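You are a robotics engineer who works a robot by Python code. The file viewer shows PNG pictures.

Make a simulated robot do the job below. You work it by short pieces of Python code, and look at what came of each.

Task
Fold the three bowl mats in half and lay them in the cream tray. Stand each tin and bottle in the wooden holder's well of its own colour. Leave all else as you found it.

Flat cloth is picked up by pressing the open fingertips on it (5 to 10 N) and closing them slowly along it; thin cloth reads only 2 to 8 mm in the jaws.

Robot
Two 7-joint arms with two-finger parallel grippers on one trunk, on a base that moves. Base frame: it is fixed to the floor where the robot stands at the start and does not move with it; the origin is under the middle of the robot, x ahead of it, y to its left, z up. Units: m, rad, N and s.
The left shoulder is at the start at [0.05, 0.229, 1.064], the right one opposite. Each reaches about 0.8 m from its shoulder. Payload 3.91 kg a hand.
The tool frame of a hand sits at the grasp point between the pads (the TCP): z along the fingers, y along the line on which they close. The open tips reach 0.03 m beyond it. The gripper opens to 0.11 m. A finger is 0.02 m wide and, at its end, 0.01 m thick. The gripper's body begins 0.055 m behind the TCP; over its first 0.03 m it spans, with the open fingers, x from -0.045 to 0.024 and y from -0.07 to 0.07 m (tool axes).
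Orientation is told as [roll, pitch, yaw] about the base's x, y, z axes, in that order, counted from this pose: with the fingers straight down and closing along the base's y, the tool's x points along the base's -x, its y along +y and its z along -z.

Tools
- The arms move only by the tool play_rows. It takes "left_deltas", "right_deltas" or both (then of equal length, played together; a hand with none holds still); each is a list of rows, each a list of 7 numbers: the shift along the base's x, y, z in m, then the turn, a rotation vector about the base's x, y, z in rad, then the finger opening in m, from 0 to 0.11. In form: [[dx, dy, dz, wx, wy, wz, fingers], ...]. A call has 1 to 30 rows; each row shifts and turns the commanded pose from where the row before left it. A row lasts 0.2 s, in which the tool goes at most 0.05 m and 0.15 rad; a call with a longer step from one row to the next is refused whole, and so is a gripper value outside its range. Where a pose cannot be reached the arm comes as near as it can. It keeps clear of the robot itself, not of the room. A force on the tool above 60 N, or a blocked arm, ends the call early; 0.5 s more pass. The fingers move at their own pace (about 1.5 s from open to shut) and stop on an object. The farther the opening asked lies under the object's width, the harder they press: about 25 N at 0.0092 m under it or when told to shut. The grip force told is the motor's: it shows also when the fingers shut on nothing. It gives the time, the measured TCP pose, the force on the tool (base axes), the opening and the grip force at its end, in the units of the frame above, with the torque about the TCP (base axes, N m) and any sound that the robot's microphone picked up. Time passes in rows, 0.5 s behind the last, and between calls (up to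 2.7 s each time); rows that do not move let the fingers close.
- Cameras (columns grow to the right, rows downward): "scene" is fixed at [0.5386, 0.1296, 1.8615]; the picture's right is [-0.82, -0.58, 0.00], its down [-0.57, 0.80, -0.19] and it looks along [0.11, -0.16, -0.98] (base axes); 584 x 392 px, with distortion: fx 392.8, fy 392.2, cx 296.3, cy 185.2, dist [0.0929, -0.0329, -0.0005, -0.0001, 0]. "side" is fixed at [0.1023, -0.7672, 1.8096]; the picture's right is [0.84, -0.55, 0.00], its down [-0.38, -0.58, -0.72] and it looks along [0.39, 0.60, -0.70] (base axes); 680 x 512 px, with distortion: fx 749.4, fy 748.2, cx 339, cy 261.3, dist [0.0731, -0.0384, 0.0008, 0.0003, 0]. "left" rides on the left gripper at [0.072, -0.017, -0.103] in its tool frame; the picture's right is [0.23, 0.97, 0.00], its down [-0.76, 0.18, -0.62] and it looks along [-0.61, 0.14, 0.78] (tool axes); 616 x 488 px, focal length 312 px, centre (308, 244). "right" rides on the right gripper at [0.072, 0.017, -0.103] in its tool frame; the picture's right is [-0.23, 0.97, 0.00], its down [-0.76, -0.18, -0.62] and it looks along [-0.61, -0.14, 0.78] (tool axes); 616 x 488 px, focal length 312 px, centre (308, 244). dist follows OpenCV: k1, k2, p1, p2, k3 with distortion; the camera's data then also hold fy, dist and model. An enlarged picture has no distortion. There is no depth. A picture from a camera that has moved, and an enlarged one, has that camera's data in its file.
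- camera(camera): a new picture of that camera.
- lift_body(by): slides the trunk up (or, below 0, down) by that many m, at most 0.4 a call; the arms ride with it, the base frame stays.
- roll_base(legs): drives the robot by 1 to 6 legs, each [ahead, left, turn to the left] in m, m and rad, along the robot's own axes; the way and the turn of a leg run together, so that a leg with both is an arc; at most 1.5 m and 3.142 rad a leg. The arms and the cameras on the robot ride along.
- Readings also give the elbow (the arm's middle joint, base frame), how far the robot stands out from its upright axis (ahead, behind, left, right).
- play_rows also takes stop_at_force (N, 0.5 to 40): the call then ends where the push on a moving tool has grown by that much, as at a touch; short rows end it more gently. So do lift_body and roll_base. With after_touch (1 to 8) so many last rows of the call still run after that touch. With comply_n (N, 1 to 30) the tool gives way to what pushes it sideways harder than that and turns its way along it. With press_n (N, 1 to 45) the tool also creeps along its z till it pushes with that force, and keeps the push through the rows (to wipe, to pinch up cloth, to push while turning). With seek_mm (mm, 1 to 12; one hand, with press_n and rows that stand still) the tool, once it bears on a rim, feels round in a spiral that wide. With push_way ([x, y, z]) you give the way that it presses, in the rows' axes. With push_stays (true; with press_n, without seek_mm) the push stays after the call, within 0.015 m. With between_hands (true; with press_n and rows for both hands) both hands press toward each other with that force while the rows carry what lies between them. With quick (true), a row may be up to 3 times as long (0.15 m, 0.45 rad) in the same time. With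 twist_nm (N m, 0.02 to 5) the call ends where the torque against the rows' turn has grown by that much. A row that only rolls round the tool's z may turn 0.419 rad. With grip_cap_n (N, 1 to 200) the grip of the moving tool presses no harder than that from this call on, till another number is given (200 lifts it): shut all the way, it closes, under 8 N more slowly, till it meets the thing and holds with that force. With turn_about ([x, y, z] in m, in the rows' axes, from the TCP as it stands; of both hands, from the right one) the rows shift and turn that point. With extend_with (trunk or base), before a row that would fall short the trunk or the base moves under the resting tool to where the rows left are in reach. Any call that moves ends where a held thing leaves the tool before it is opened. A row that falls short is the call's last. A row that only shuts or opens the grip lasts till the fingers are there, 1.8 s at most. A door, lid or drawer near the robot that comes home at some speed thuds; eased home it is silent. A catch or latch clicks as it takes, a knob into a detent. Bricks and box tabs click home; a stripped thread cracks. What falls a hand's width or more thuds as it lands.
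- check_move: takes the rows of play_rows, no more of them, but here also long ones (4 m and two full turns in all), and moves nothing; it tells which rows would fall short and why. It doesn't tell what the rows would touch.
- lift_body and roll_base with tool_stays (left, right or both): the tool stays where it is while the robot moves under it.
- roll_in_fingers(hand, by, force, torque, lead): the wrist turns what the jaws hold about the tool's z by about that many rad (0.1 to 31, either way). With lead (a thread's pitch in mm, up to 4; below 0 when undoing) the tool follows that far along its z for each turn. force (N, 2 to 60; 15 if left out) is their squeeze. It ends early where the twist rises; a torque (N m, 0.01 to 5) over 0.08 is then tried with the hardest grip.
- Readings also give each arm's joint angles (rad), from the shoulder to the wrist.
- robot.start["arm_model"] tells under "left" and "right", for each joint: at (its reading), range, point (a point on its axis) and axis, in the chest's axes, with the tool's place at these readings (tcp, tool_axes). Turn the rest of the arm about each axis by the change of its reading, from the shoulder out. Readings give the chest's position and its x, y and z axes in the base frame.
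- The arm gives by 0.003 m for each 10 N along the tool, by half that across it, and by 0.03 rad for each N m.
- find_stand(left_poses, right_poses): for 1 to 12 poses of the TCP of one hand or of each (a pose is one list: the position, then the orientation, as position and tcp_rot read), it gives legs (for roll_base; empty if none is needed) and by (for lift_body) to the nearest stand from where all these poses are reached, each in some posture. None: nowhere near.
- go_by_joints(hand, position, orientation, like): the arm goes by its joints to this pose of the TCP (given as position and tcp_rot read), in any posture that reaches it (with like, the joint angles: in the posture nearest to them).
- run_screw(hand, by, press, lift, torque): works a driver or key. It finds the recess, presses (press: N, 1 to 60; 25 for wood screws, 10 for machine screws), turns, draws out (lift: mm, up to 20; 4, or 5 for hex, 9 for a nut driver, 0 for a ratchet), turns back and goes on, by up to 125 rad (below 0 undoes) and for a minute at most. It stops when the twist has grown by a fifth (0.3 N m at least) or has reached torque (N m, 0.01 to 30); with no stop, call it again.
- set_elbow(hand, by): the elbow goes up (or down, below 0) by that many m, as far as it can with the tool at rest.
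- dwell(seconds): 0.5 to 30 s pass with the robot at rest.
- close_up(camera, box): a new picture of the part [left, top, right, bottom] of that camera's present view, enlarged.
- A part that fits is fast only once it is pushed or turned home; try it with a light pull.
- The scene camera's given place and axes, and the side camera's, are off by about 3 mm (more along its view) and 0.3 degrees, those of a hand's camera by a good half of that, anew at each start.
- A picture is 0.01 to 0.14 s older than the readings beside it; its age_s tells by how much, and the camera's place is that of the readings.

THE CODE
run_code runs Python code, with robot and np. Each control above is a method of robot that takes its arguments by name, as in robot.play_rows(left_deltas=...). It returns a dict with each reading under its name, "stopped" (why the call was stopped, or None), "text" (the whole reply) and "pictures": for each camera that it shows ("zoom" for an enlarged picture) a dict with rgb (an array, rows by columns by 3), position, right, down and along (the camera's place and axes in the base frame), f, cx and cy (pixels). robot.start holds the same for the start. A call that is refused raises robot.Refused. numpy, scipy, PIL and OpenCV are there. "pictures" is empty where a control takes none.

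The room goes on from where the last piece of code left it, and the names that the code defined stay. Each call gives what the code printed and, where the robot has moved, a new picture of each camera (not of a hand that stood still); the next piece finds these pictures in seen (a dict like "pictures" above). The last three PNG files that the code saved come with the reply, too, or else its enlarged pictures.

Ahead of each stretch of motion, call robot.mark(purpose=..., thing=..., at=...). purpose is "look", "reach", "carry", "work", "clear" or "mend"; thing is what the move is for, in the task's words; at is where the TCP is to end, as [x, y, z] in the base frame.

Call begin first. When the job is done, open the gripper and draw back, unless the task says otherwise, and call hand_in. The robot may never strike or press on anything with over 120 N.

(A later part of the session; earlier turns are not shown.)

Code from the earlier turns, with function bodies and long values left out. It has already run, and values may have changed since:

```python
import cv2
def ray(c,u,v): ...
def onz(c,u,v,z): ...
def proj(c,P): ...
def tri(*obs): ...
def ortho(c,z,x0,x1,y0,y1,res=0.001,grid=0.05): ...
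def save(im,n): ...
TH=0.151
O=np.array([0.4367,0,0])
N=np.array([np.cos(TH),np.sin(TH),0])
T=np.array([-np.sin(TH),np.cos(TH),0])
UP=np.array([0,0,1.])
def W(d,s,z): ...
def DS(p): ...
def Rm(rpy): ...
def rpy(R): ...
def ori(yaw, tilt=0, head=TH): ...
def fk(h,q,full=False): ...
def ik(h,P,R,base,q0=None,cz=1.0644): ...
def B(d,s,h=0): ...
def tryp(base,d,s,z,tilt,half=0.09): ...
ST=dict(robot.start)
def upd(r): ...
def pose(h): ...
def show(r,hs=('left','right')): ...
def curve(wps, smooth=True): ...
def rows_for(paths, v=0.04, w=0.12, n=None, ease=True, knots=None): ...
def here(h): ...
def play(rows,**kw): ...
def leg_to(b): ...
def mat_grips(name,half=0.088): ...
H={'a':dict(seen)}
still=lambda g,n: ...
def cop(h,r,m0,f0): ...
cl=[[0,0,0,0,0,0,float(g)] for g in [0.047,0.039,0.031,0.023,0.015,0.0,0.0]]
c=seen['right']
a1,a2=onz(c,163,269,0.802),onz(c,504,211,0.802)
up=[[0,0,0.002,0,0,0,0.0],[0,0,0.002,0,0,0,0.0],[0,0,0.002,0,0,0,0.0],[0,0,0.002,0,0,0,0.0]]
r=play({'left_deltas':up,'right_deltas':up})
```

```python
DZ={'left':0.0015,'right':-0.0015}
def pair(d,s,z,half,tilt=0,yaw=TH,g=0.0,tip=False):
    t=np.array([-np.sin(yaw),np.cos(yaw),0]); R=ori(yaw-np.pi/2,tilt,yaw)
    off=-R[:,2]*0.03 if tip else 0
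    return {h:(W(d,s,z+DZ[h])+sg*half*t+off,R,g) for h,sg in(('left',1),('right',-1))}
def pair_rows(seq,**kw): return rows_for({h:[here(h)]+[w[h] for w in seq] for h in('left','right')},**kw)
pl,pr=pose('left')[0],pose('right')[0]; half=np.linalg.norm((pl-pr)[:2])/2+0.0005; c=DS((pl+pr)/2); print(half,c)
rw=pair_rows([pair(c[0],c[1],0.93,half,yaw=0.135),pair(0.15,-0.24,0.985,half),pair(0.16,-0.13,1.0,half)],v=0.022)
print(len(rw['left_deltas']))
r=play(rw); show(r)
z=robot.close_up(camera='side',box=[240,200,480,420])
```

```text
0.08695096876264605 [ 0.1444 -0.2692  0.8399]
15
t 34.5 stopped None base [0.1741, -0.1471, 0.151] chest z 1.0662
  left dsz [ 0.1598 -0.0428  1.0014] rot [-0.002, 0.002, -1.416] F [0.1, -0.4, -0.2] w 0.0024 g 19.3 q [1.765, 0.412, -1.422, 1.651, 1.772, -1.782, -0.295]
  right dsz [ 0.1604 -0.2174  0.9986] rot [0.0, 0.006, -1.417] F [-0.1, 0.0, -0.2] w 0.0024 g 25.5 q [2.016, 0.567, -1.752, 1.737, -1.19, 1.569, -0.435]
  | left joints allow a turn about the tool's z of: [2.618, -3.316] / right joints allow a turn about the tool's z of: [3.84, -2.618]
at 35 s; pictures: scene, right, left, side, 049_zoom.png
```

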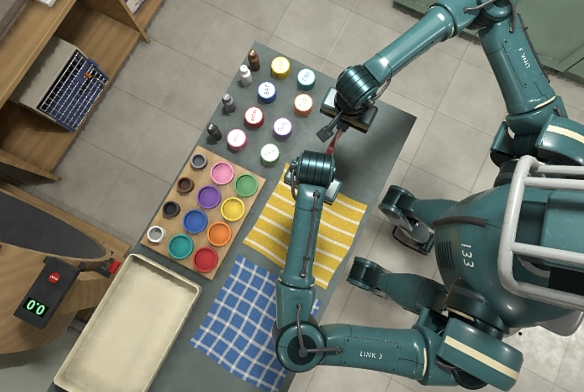

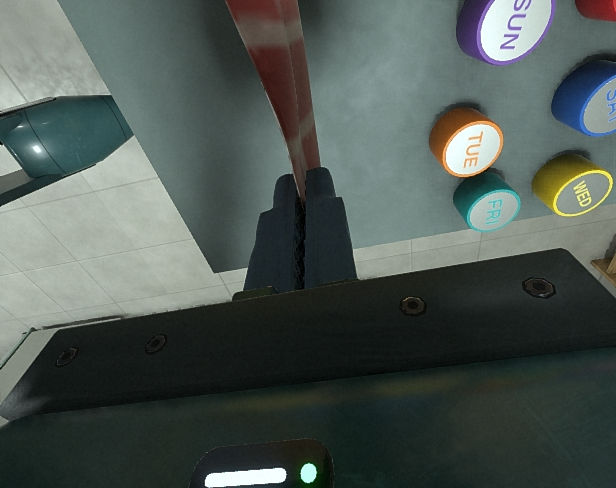

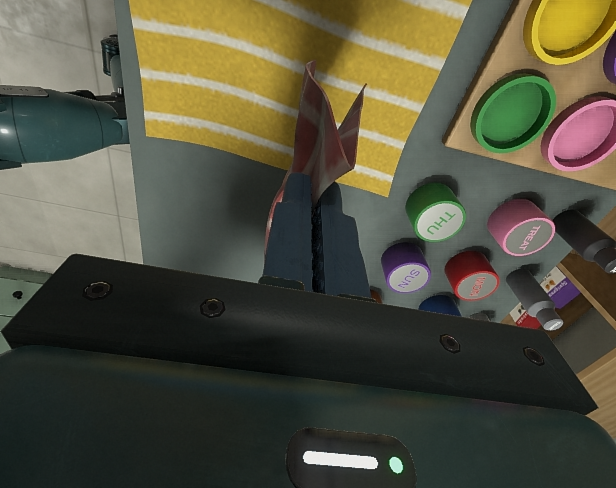

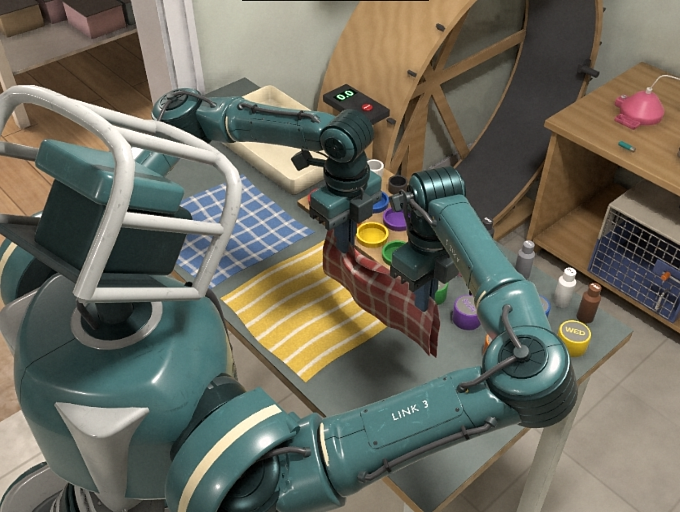

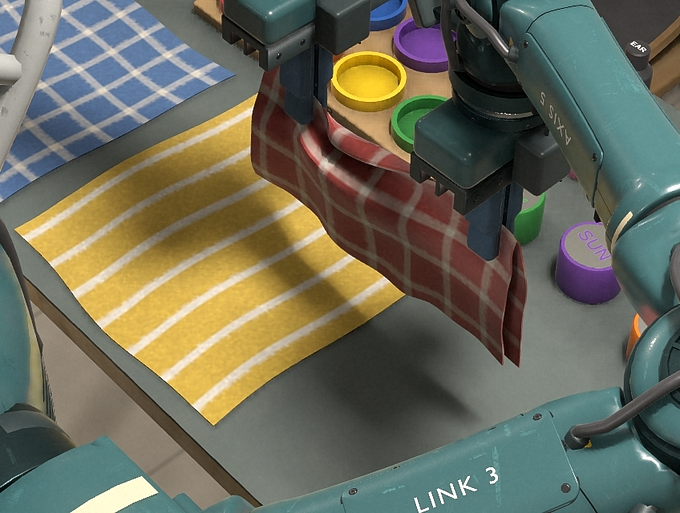

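```python
H['e']=dict(seen)
z1=robot.close_up(camera='side',box=[310,230,450,365])['pictures']['zoom']
z2=robot.close_up(camera='scene',box=[300,110,370,210])['pictures']['zoom']
z3=robot.close_up(camera='left',box=[200,30,430,290])['pictures']['zoom']
```

```text
at 35 s; pictures: 051_zoom.png, 052_zoom.png, 053_zoom.png
```

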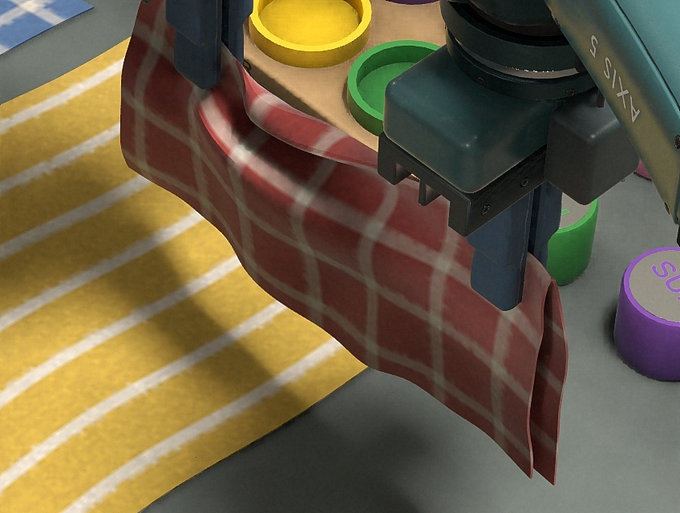

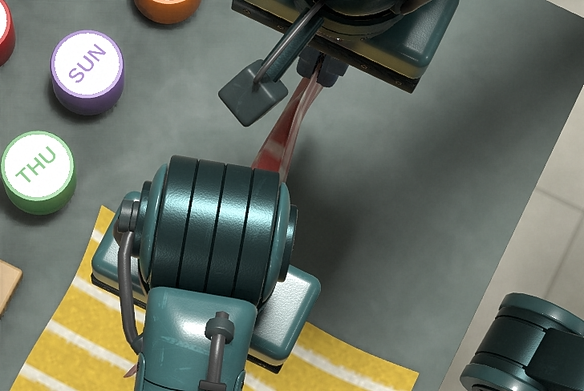

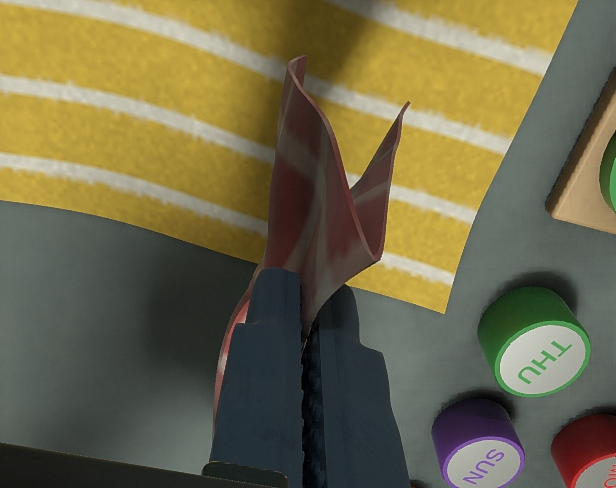

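```python
robot.mark(purpose='carry',thing='red bowl mat',at=list(W(0.375,0.35,0.845)))
r=upd(robot.roll_base(legs=[leg_to(B(-0.245,0.44))])); show(r); print(B(-0.245,0.44))
half2=half+0.002
seq=[pair(0.33,0.438,0.975,half2,tilt=0.35,tip=True),pair(0.455,0.438,0.945,half2,tilt=0.6,tip=True)]
rw=pair_rows(seq,v=0.028,w=0.08); print(len(rw['left_deltas']),robot.check_move(**rw)['text'])
```

```text
t 43.3 stopped stopped in leg 1: the robot was blocked (the scanner: something stands in the base's way); the commanded pose is now the measured one base [0.1428, 0.2287, 0.152] chest z 1.0663
  left dsz [0.1846 0.3313 1.0015] rot [0.003, -0.003, -1.419] F [0.0, -0.2, -0.3] w 0.0024 g 19.4 q [1.763, 0.414, -1.419, 1.656, 1.768, -1.775, -0.293]
  right dsz [0.1843 0.1572 0.9986] rot [0.0, 0.006, -1.419] F [-0.1, 0.2, -0.4] w 0.0024 g 25.0 q [2.016, 0.567, -1.752, 1.738, -1.192, 1.569, -0.436]
  | stops so far: 1 / stopped in leg 1: the robot was blocked (the scanner: something stands in the base's way); the commanded pose is now the measured one
(np.float64(0.12830001475269132), np.float64(0.3981387309713284), 0.151)
15 right hand would fall short: row 14, 15 (row 14: joint 2 at its end (1 is at the shoulder); short by 0.01 m and 0.017 rad; no clear posture reaches the last pose from here; it does with the base 0.071 m ahead and 0.071 to the left; it does with the tool turned by [0.349, -0.314, 0.209] rad about the base axes; with extend_with the robot looks for a place from which the rows are in reach)
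at 43 s; pictures: scene, right, left, side
```

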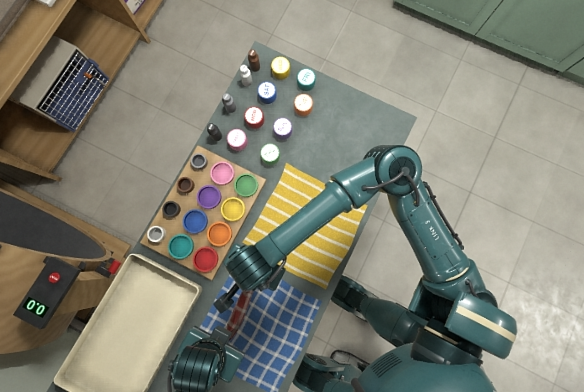

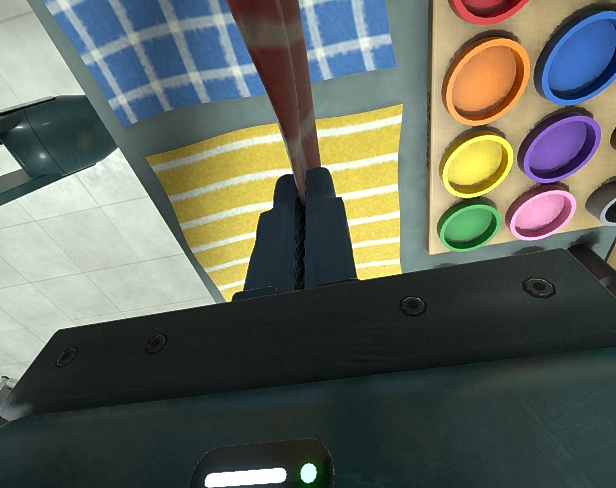

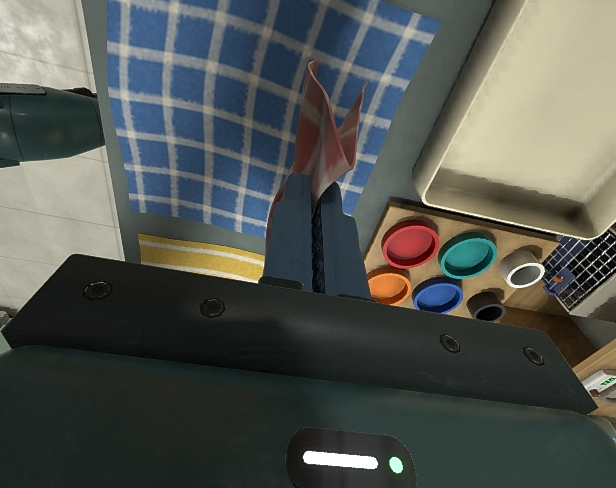

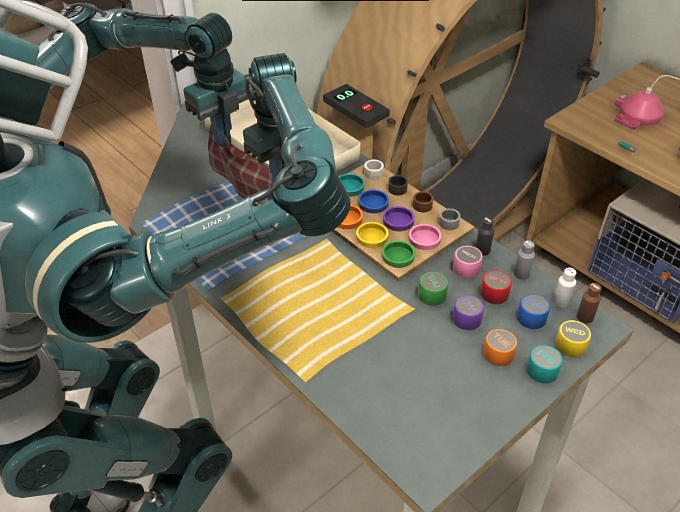

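```python
H['f']=dict(seen)
def orthoT(c,z,d0,d1,s0,s1,res=0.001,grid=0.05):
    ds=np.arange(d1,d0,-res); ss=np.arange(s1,s0,-res)
    D,Sx=np.meshgrid(ds,ss,indexing='ij')
    P=O+D.ravel()[:,None]*N+Sx.ravel()[:,None]*T+z*UP
    uv=proj(c,P); uv[((P-c['position'])@c['along'])<0.01]=-100
    uv=uv.reshape(D.shape+(2,)).astype(np.float32)
    im=cv2.remap(np.ascontiguousarray(c['rgb']),uv[...,0],uv[...,1],cv2.INTER_CUBIC)
    if grid:
        ov=im.copy()
        for x in np.arange(np.ceil(d0/grid)*grid,d1,grid):
            r_=int(round((d1-x)/res)); cv2.line(ov,(0,r_),(im.shape[1],r_),(0,255,255),1)
        for y in np.arange(np.ceil(s0/grid)*grid,s1,grid):
            c_=int(round((s1-y)/res)); cv2.line(ov,(c_,0),(c_,im.shape[0]),(0,255,255),1)
        im=cv2.addWeighted(im,0.7,ov,0.3,0)
        for x in np.arange(np.ceil(d0/grid)*grid,d1,grid):
            r_=int(round((d1-x)/res)); cv2.putText(im,'%.2f'%x,(0,r_-2),0,0.4,(0,255,255),1)
        for y in np.arange(np.ceil(s0/grid)*grid,s1,grid):
            c_=int(round((s1-y)/res)); cv2.putText(im,'%.2f'%y,(c_+2,12),0,0.35,(0,255,255),1)
    return im
save(np.hstack([orthoT(seen['left'],0.852,0.25,0.56,0.2,0.66,0.0007),orthoT(H['b']['side'],0.846,0.25,0.56,0.2,0.66,0.0007)]),'o1.png')
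for hd in (0.15,0.2,0.25):
    print('heading',hd)
    for (d,z,tl) in((0.47,0.95,0.75),(0.47,0.90,0.75),(0.37,0.82,0.5)):
        w=pair(d,0.438,z,half2,tilt=tl,tip=True)
        for h in w:
            q,e,er,el=ik(h,w[h][0],w[h][1],B(-0.26,0.275,hd),q0=ST[h+'_joint angles'])
            print('  ',h,q.round(2),'%.3f %.3f'%(e,er),DS(el).round(2))
```

```text
heading 0.15
   left [ 1.67  0.32 -1.6   0.9   1.29 -0.96 -1.04] 0.000 0.000 [0.04 0.63 1.09]
   right [ 1.83 -0.03 -2.01  0.79 -1.73  1.03 -0.46] 0.000 0.000 [0.12 0.13 1.14]
   left [ 1.6   0.33 -1.64  0.91  1.24 -0.87 -0.99] 0.000 0.000 [0.04 0.63 1.07]
   right [ 1.75 -0.03 -2.04  0.81 -1.8   0.97 -0.38] 0.000 0.000 [0.12 0.13 1.11]
   left [ 1.52  0.52 -1.65  1.29  1.23 -1.07 -0.85] 0.000 0.000 [0.01 0.68 1.05]
   right [ 1.71  0.08 -1.99  1.16 -1.78  1.1  -0.22] 0.000 0.000 [0.13 0.09 1.1 ]
heading 0.2
   left [ 1.67  0.22 -1.6   0.79  1.33 -0.94 -1.11] 0.000 0.000 [0.03 0.62 1.09]
   right [ 1.85  0.06 -2.01  0.9  -1.78  1.05 -0.39] 0.000 0.000 [0.13 0.12 1.14]
   left [ 1.59  0.23 -1.64  0.81  1.29 -0.86 -1.06] 0.000 0.000 [0.03 0.62 1.07]
   right [ 1.77  0.06 -2.04  0.92 -1.85  0.99 -0.32] 0.000 0.000 [0.13 0.12 1.12]
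   left [ 1.52  0.43 -1.65  1.22  1.25 -1.06 -0.88] 0.000 0.000 [0.01 0.68 1.05]
   right [ 1.72  0.16 -1.99  1.24 -1.81  1.11 -0.17] 0.000 0.000 [0.14 0.09 1.1 ]
heading 0.25
   left [ 1.66  0.1  -1.6   0.66  1.38 -0.92 -1.19] 0.000 0.000 [0.03 0.6  1.09]
   right [ 1.86  0.16 -2.01  1.   -1.82  1.07 -0.34] 0.000 0.000 [0.14 0.11 1.15]
   left [ 1.59  0.11 -1.63  0.68  1.34 -0.84 -1.14] 0.000 0.000 [0.03 0.6  1.07]
   right [ 1.79  0.16 -2.03  1.01 -1.9   1.02 -0.27] 0.000 0.000 [0.15 0.11 1.12]
   left [ 1.52  0.34 -1.65  1.14  1.27 -1.05 -0.93] 0.000 0.000 [-0.    0.67  1.05]
   right [ 1.72  0.24 -1.99  1.31 -1.84  1.13 -0.13] 0.000 0.000 [0.15 0.09 1.1 ]
at 43 s; pictures: o1.png
```

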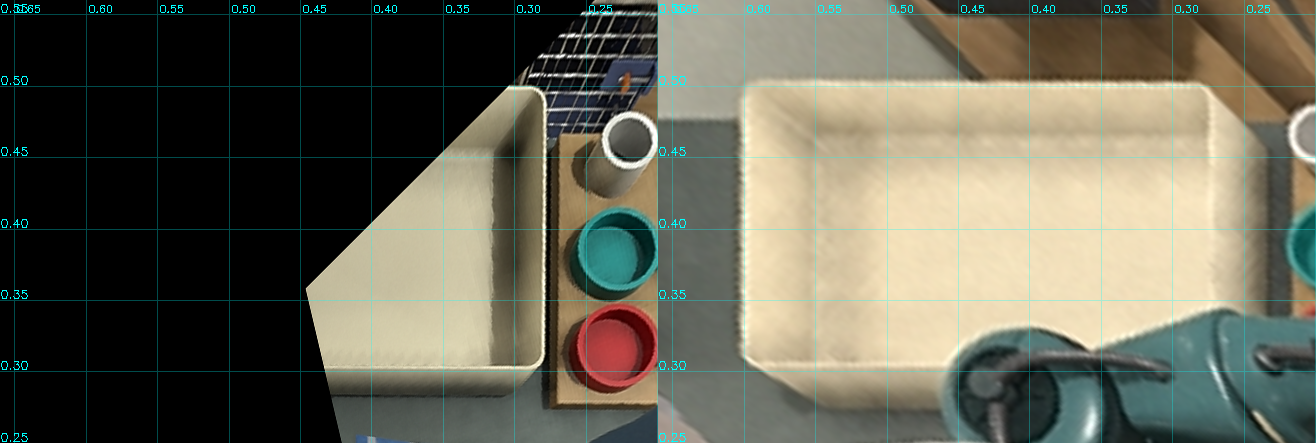

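```python
r=upd(robot.roll_base(legs=[leg_to(B(-0.265,0.272,0.16))])); show(r); print(DS(r['robot x, y, heading'][:2]))
seq=[pair(0.33,0.43,0.975,half2,tilt=0.35,tip=True),pair(0.465,0.44,0.945,half2,tilt=0.68,tip=True)]
rw=pair_rows(seq,v=0.028,w=0.08); ck=robot.check_move(**rw)['text']; print(len(rw['left_deltas']),ck)
if ck.startswith('every') and r['stopped'] is None:
    r=play(rw); show(r)
    z=robot.close_up(camera='side',box=[170,40,400,230])
```

```text
t 44.7 stopped None base [0.1348, 0.2251, 0.311] chest z 1.0661
  left dsz [0.1606 0.4019 1.0013] rot [0.002, -0.004, -1.26] F [0.2, -0.3, -0.5] w 0.0024 g 19.6 q [1.763, 0.414, -1.419, 1.656, 1.768, -1.777, -0.293]
  right dsz [0.1885 0.2301 0.9984] rot [0.0, 0.005, -1.26] F [-0.1, -0.3, -0.3] w 0.0024 g 24.6 q [2.016, 0.567, -1.752, 1.738, -1.192, 1.569, -0.435]
  | stops so far: 1
[-0.2646  0.268   0.    ]
14 every row is in reach
t 48.1 stopped None base [0.1348, 0.2252, 0.311] chest z 1.0656
  left dsz [0.4464 0.5302 0.9699] rot [0.679, -0.002, -1.419] F [0.2, -0.3, -0.1] w 0.0024 g 19.7 q [1.616, 0.253, -1.449, 0.763, 1.255, -1.058, -1.171]
  right dsz [0.4457 0.3518 0.967 ] rot [0.682, 0.003, -1.419] F [-0.5, 1.0, -0.3] w 0.0024 g 24.6 q [1.784, -0.052, -1.922, 0.695, -1.723, 1.091, -0.559]
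  | left joints allow a turn about the tool's z of: [1.745, -4.189] / right joints allow a turn about the tool's z of: [3.491, -2.443] / stops so far: 1
at 48 s; pictures: scene, right, left, side, 060_zoom.png
```

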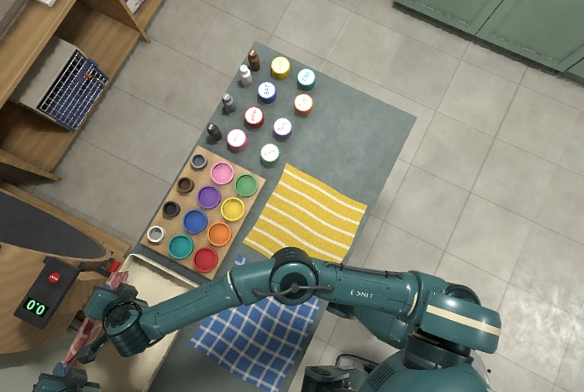

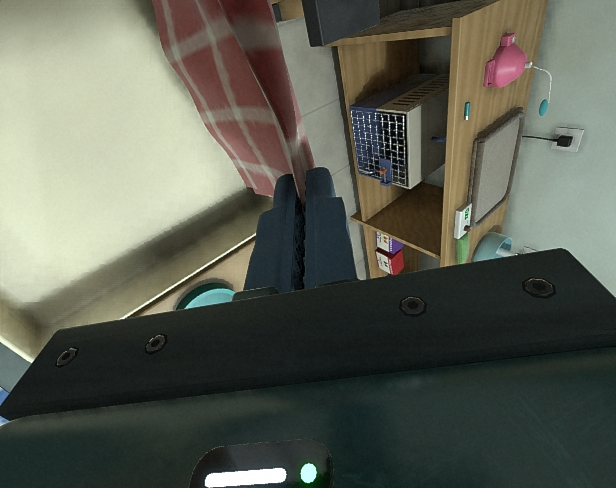

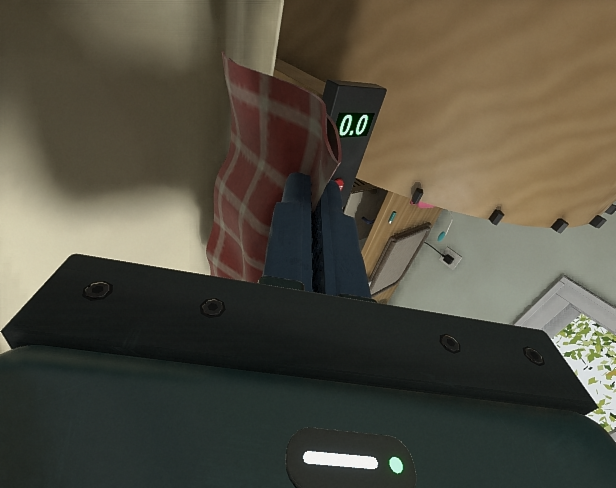

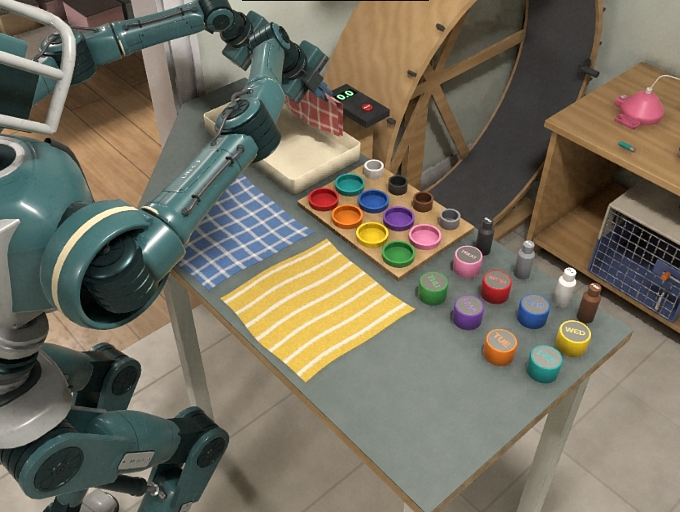

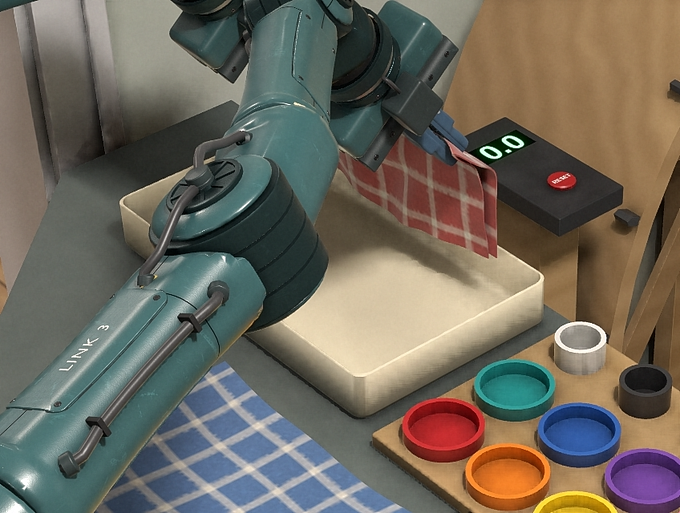

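```python
H['g']=dict(seen); zz=z['pictures']['zoom']
p,e=tri((zz,489,257),(seen['right'],257,194)); print(DS(p),e)
for s_ in (0.555,0.565,0.575):
    o,d=ray(seen['left'],222,52); t_=(s_-DS(o)[1])/(d@T); print(DS(o+d*t_))
for s_ in (0.315,0.32):
    o,d=ray(seen['right'],257,194); t_=(s_-DS(o)[1])/(d@T); print(DS(o+d*t_))
z1=robot.close_up(camera='scene',box=[40,250,200,392])
z2=robot.close_up(camera='right',box=[130,0,360,240])
```

```text
[0.4771 0.3166 0.854 ] 0.00037820649604302736
[0.4964 0.555  0.7917]
[0.4693 0.565  0.8437]
[0.4421 0.575  0.8958]
[0.4781 0.315  0.8505]
[0.4742 0.32   0.8602]
at 49 s; pictures: 062_zoom.png, 063_zoom.png
```

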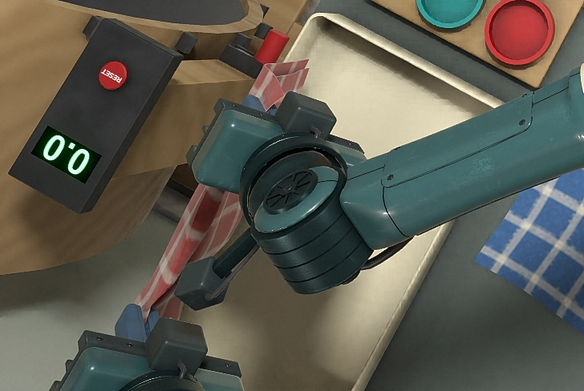

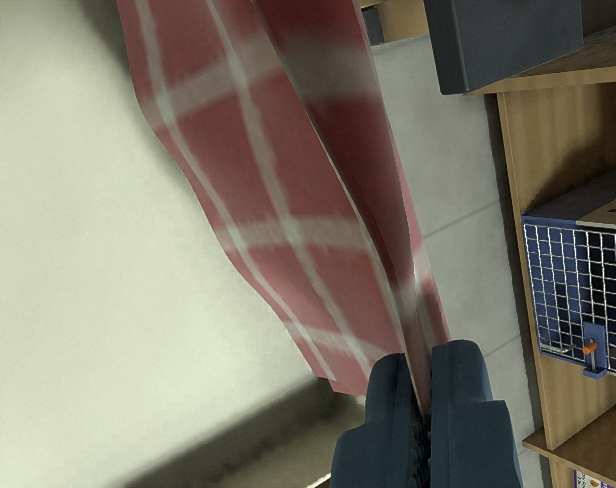

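```python
def lay_seq(half,dz=0.0,s=0.44):
    pts=[(0.462,0.912,0.68),(0.447,0.893,0.66),(0.425,0.876,0.63),(0.402,0.853,0.59),(0.386,0.833,0.56),(0.378,0.822,0.55)]
    return [pair(d,s,z+dz,half,tilt=tl,tip=True) for d,z,tl in pts]
rw=pair_rows(lay_seq(half2),v=0.013,w=0.05); ck=robot.check_move(**rw)['text']; print(len(rw['left_deltas']),ck)
if ck.startswith('every'):
    r=play(rw); show(r)
    z=robot.close_up(camera='side',box=[190,70,380,210])
    z1=robot.close_up(camera='scene',box=[40,250,200,392])
```

```text
14 every row is in reach
t 52.5 stopped None base [0.1348, 0.2252, 0.311] chest z 1.066
  left dsz [0.3615 0.5286 0.8487] rot [0.551, 0.004, -1.422] F [0.3, -0.7, 0.3] w 0.0024 g 19.8 q [1.45, 0.501, -1.552, 1.258, 1.134, -1.059, -0.871]
  right dsz [0.3626 0.3509 0.8459] rot [0.546, -0.003, -1.419] F [-0.6, 0.7, -0.1] w 0.0024 g 25.2 q [1.721, 0.063, -2.046, 1.133, -1.794, 1.052, -0.195]
  | left joints allow a turn about the tool's z of: [2.094, -4.712] / right joints allow a turn about the tool's z of: [3.316, -2.793] / stops so far: 1
at 53 s; pictures: scene, right, left, side, 066_zoom.png, 067_zoom.png
```

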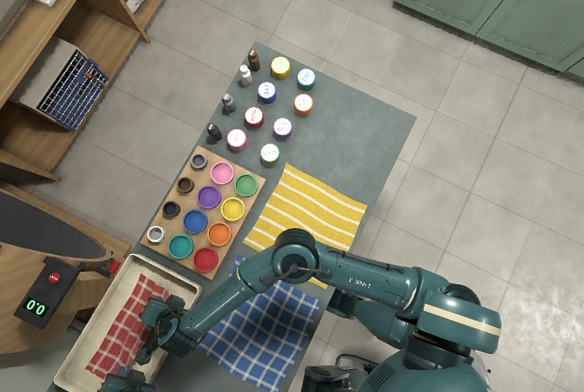

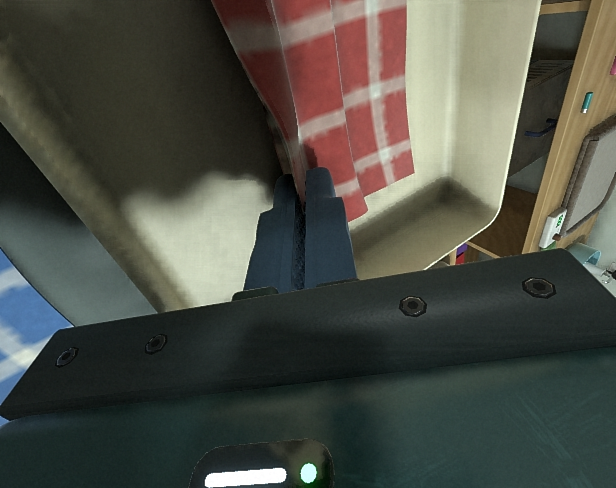

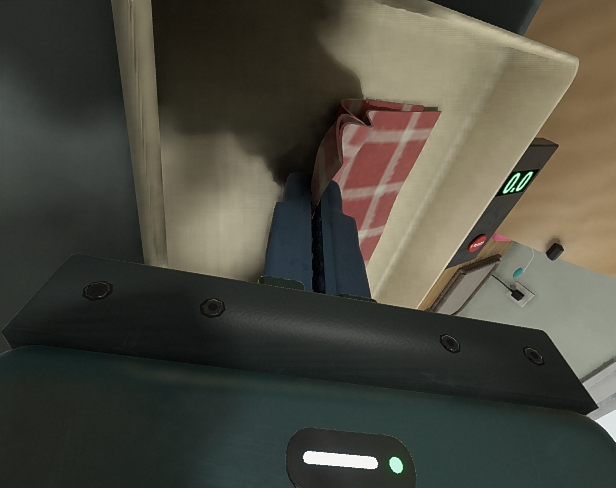

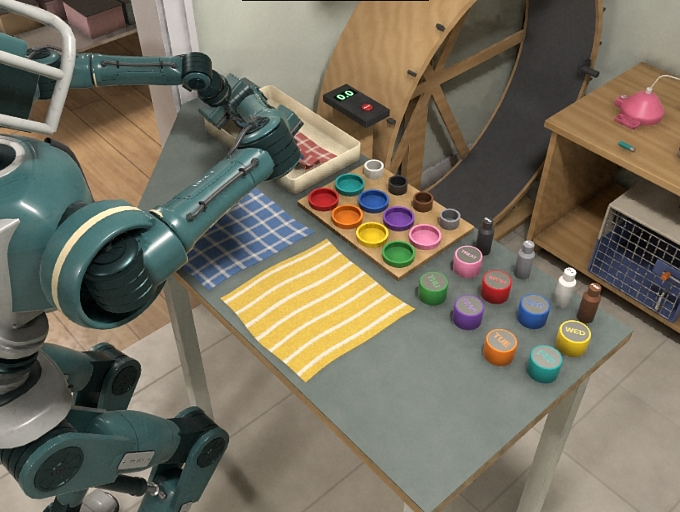

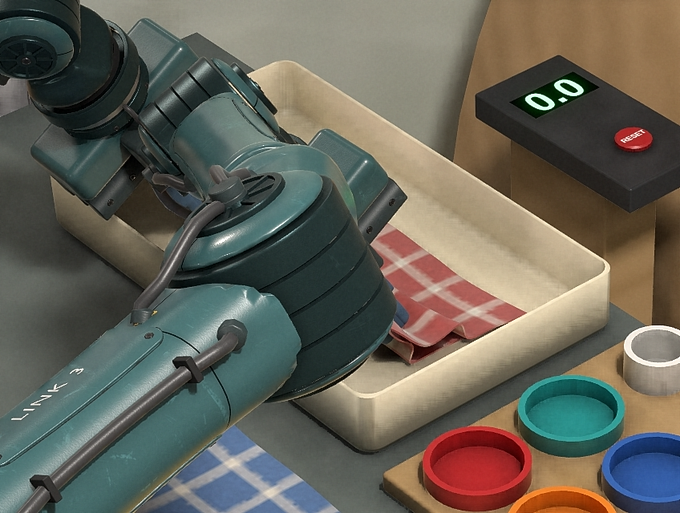

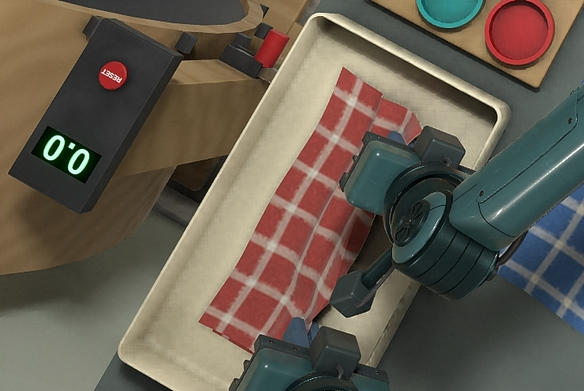

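```python
H['h']=dict(seen)
z2=robot.close_up(camera='left',box=[280,70,470,230])['pictures']['zoom']
z3=robot.close_up(camera='side',box=[280,125,345,180])['pictures']['zoom']
print(DS(onz(seen['left'],440,110,0.808)),DS(onz(seen['right'],414,174,0.808)),DS(onz(seen['right'],367,197,0.815)),DS(onz(seen['right'],406,20,0.808)))
zz=z1['pictures']['zoom']
print(DS(onz(zz,344,66,0.802)),DS(onz(zz,198,324,0.802)))
save(orthoT(zz,0.802,0.28,0.53,0.24,0.64,0.0005),'o1.png')
```

```text
[0.47   0.5673 0.808 ] [0.4617 0.3183 0.808 ] [0.4174 0.3259 0.815 ] [0.4585 0.4033 0.808 ]
[0.4684 0.3145 0.802 ] [0.4684 0.5675 0.802 ]
at 53 s; pictures: o1.png
```

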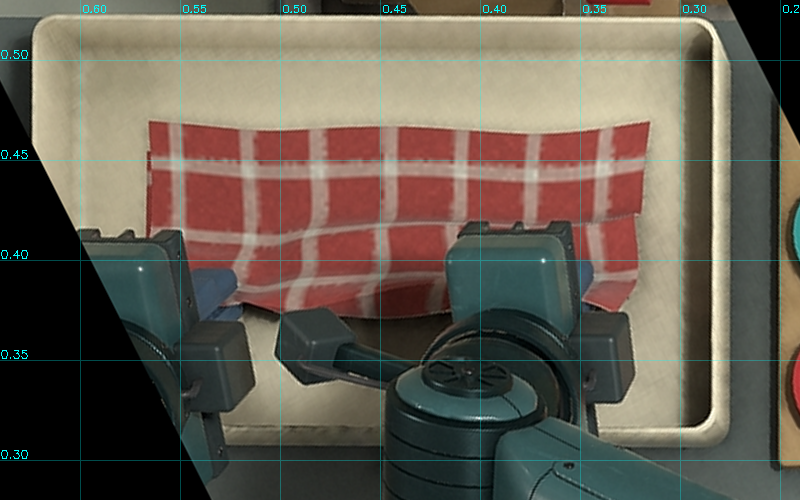

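```python
rw=pair_rows([pair(0.359,0.44,0.822,half2,tilt=0.40,tip=True)],n=5)
r=play(rw); show(r)
z2=robot.close_up(camera='left',box=[280,70,470,230])['pictures']['zoom']
z1=robot.close_up(camera='scene',box=[40,250,200,392])['pictures']['zoom']
z3=robot.close_up(camera='right',box=[200,0,500,260])['pictures']['zoom']
```

```text
t 53.9 stopped None base [0.1348, 0.2252, 0.311] chest z 1.066
  left dsz [0.3476 0.5287 0.8514] rot [0.403, -0.002, -1.417] F [0.4, -0.6, -0.1] w 0.0024 g 20.4 q [1.473, 0.471, -1.532, 1.199, 1.264, -1.197, -0.953]
  right dsz [0.3468 0.351  0.8481] rot [0.407, 0.002, -1.422] F [-0.3, 0.6, -0.1] w 0.0024 g 24.8 q [1.71, 0.072, -1.983, 1.101, -1.655, 1.127, -0.311]
  | left joints allow a turn about the tool's z of: [2.094, -4.014] / right joints allow a turn about the tool's z of: [3.316, -2.618] / stops so far: 1
at 54 s; pictures: scene, right, left, side, 072_zoom.png, 073_zoom.png, 074_zoom.png
```

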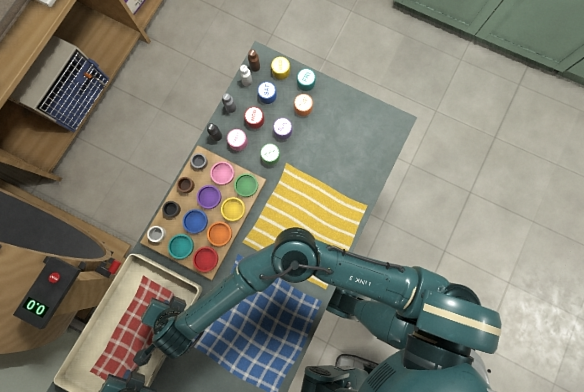

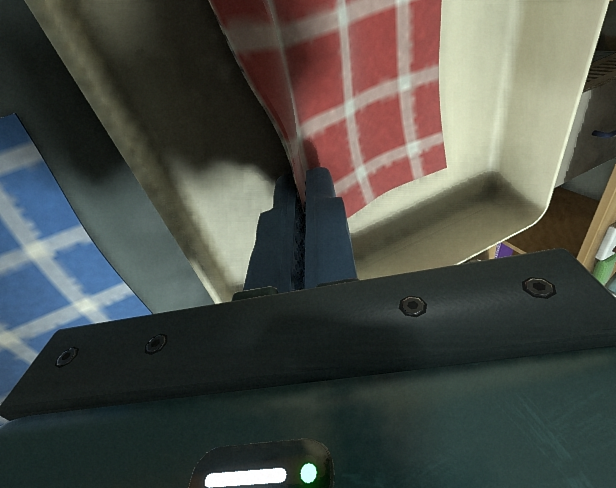

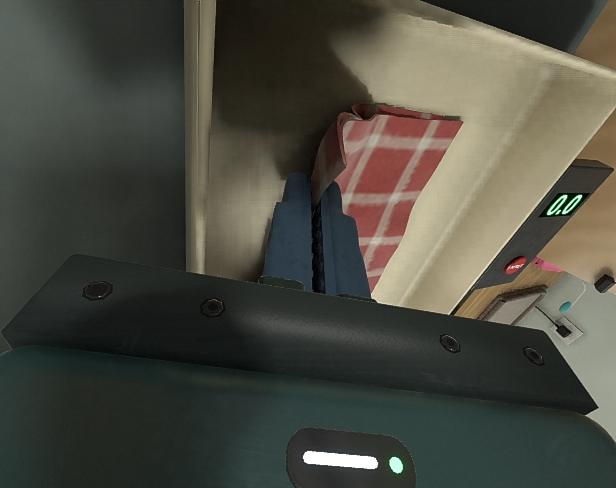

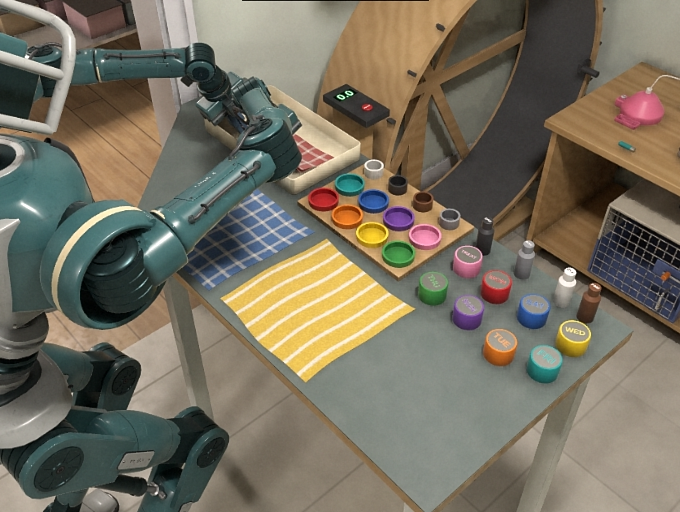

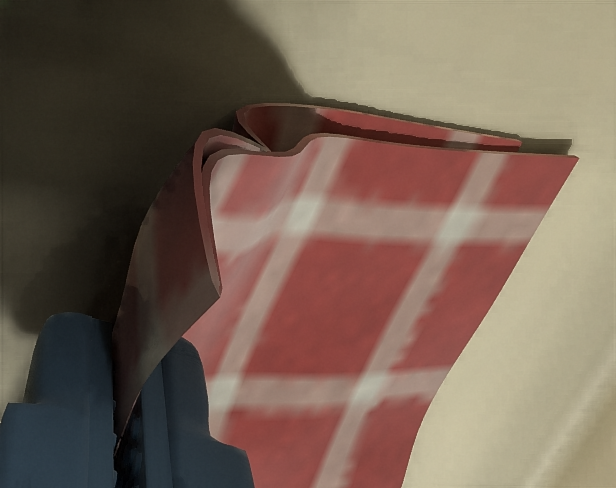

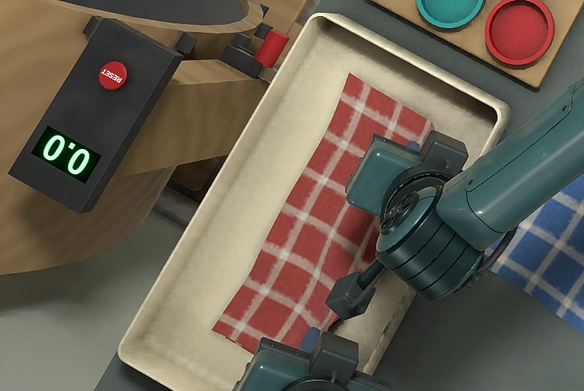

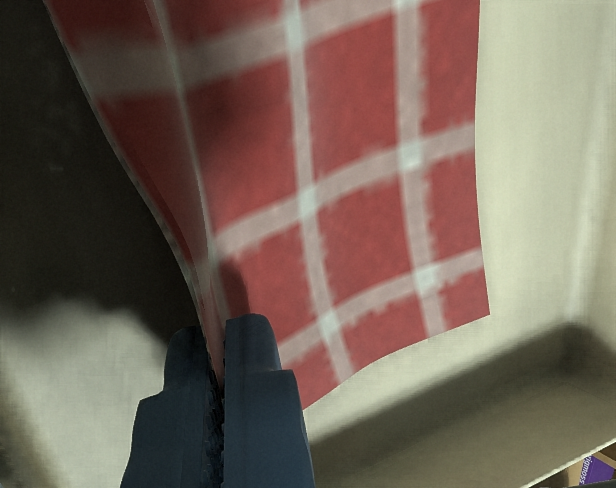

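```python
robot.mark(purpose='clear',thing='red bowl mat',at=list(W(0.27,0.35,0.95)))
r=play({'left_deltas':still(0.018,1),'right_deltas':still(0.018,1)})
rw=pair_rows([pair(0.341,0.44,0.846,half2,tilt=0.42,tip=True,g=0.018),pair(0.325,0.44,0.875,half2,tilt=0.42,tip=True,g=0.02),pair(0.29,0.43,0.92,half2,tilt=0.3,tip=True,g=0.035)],v=0.014,w=0.06)
r=play(rw); show(r)
z1=robot.close_up(camera='scene',box=[40,250,200,392])['pictures']['zoom']
z3=robot.close_up(camera='side',box=[190,70,380,210])['pictures']['zoom']
```

```text
t 57.2 stopped None base [0.1348, 0.2252, 0.311] chest z 1.0665
  left dsz [0.2812 0.5183 0.9504] rot [0.3, 0.0, -1.419] F [0.4, 0.0, -0.2] w 0.0346 g 0.0 q [1.649, 0.581, -1.484, 1.463, 1.424, -1.484, -0.845]
  right dsz [0.2816 0.3415 0.947 ] rot [0.295, 0.0, -1.419] F [-0.3, 0.0, -0.3] w 0.0337 g 0.1 q [1.909, 0.183, -1.864, 1.356, -1.48, 1.346, -0.265]
  | left joints allow a turn about the tool's z of: [2.094, -3.84] / right joints allow a turn about the tool's z of: [3.316, -2.618] / stops so far: 1
at 57 s; pictures: scene, right, left, side, 078_zoom.png, 079_zoom.png
```

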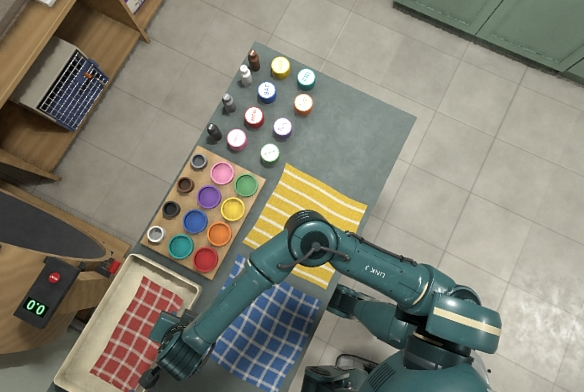

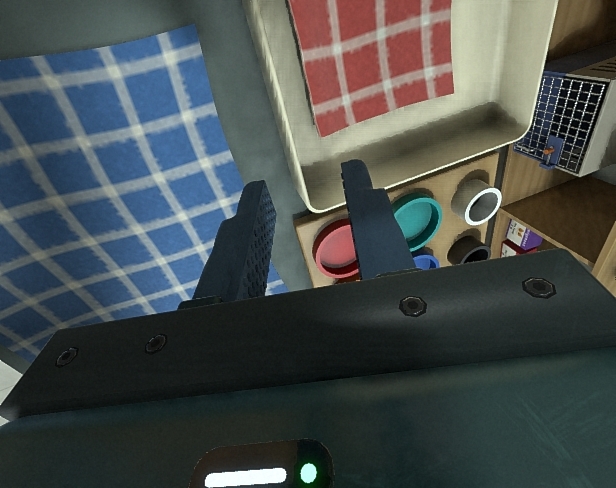

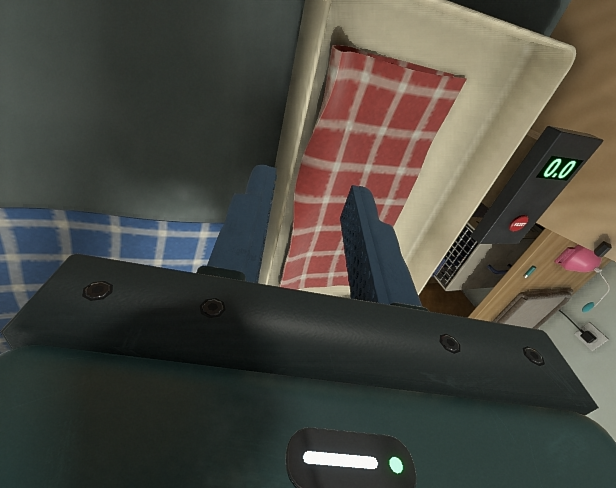

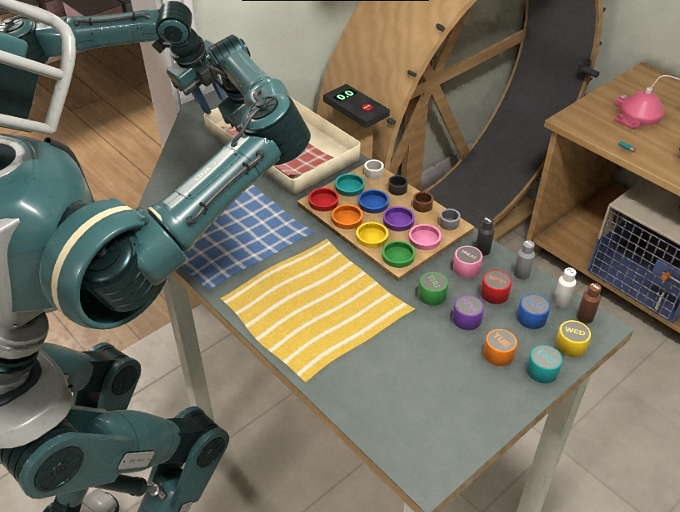

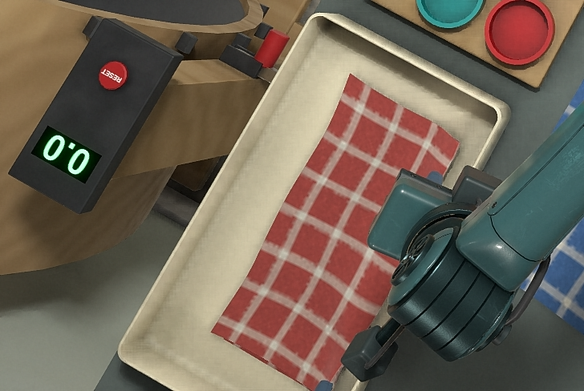

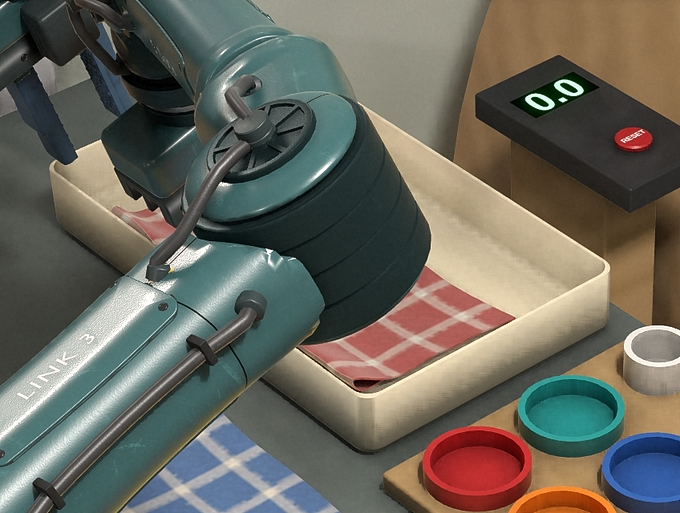

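```python
H['i']=dict(seen)
z2=robot.close_up(camera='left',box=[300,20,490,140])['pictures']['zoom']
save(np.hstack([orthoT(seen['left'],0.809,0.28,0.53,0.26,0.62,0.0006),orthoT(seen['right'],0.807,0.28,0.53,0.26,0.62,0.0006)]),'o1.png')
gp,a=mat_grips('blue'); print({h:DS(p) for h,p in gp.items()},a)
print('blue corners by right cam',DS(onz(H['f']['right'],127,126,0.802)),DS(onz(H['f']['right'],396,67,0.802)))
print('blue corners by left cam',DS(onz(H['f']['left'],131,213,0.803)),DS(onz(H['f']['left'],441,21,0.803)))
robot.mark(purpose='reach',thing='blue bowl mat',at=list(gp['right']+UP*0.832))
rw=rows_for({h:[here(h),((gp[h]+pose(h)[0]*[1,1,0])/2+UP*0.94,ori(a-np.pi/2,0.12),0.055),(gp[h]+UP*0.872,ori(a-np.pi/2),0.07)] for h in('left','right')},v=0.03)
ck=robot.check_move(**rw)['text']; print(len(rw['left_deltas']),ck)
if ck.startswith('every'): r=play(rw); show(r)
```

```text
{'left': array([0.1494, 0.379 , 0.    ]), 'right': array([0.1431, 0.2031, 0.    ])} 0.11536161263653699
blue corners by right cam [0.0127 0.1748 0.802 ] [0.2638 0.1671 0.802 ]
blue corners by left cam [0.0154 0.1681 0.803 ] [0.273 0.412 0.803]
10 every row is in reach
t 59.7 stopped None base [0.1348, 0.2252, 0.311] chest z 1.0666
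  left dsz [0.1497 0.3791 0.8724] rot [-0.002, -0.001, -1.455] F [0.0, 0.0, 0.0] w 0.0704 g 0.0 q [1.552, 0.391, -1.562, 1.752, 1.555, -1.576, -0.403]
  right dsz [0.1424 0.2028 0.8715] rot [0.005, -0.001, -1.456] F [0.1, -0.3, -0.2] w 0.0689 g 0.1 q [1.876, 0.675, -1.941, 2.04, -1.438, 1.312, -0.072]
  | left joints allow a turn about the tool's z of: [2.443, -3.316] / right joints allow a turn about the tool's z of: [3.316, -2.793] / stops so far: 1
at 60 s; pictures: scene, right, left, side, o1.png
```

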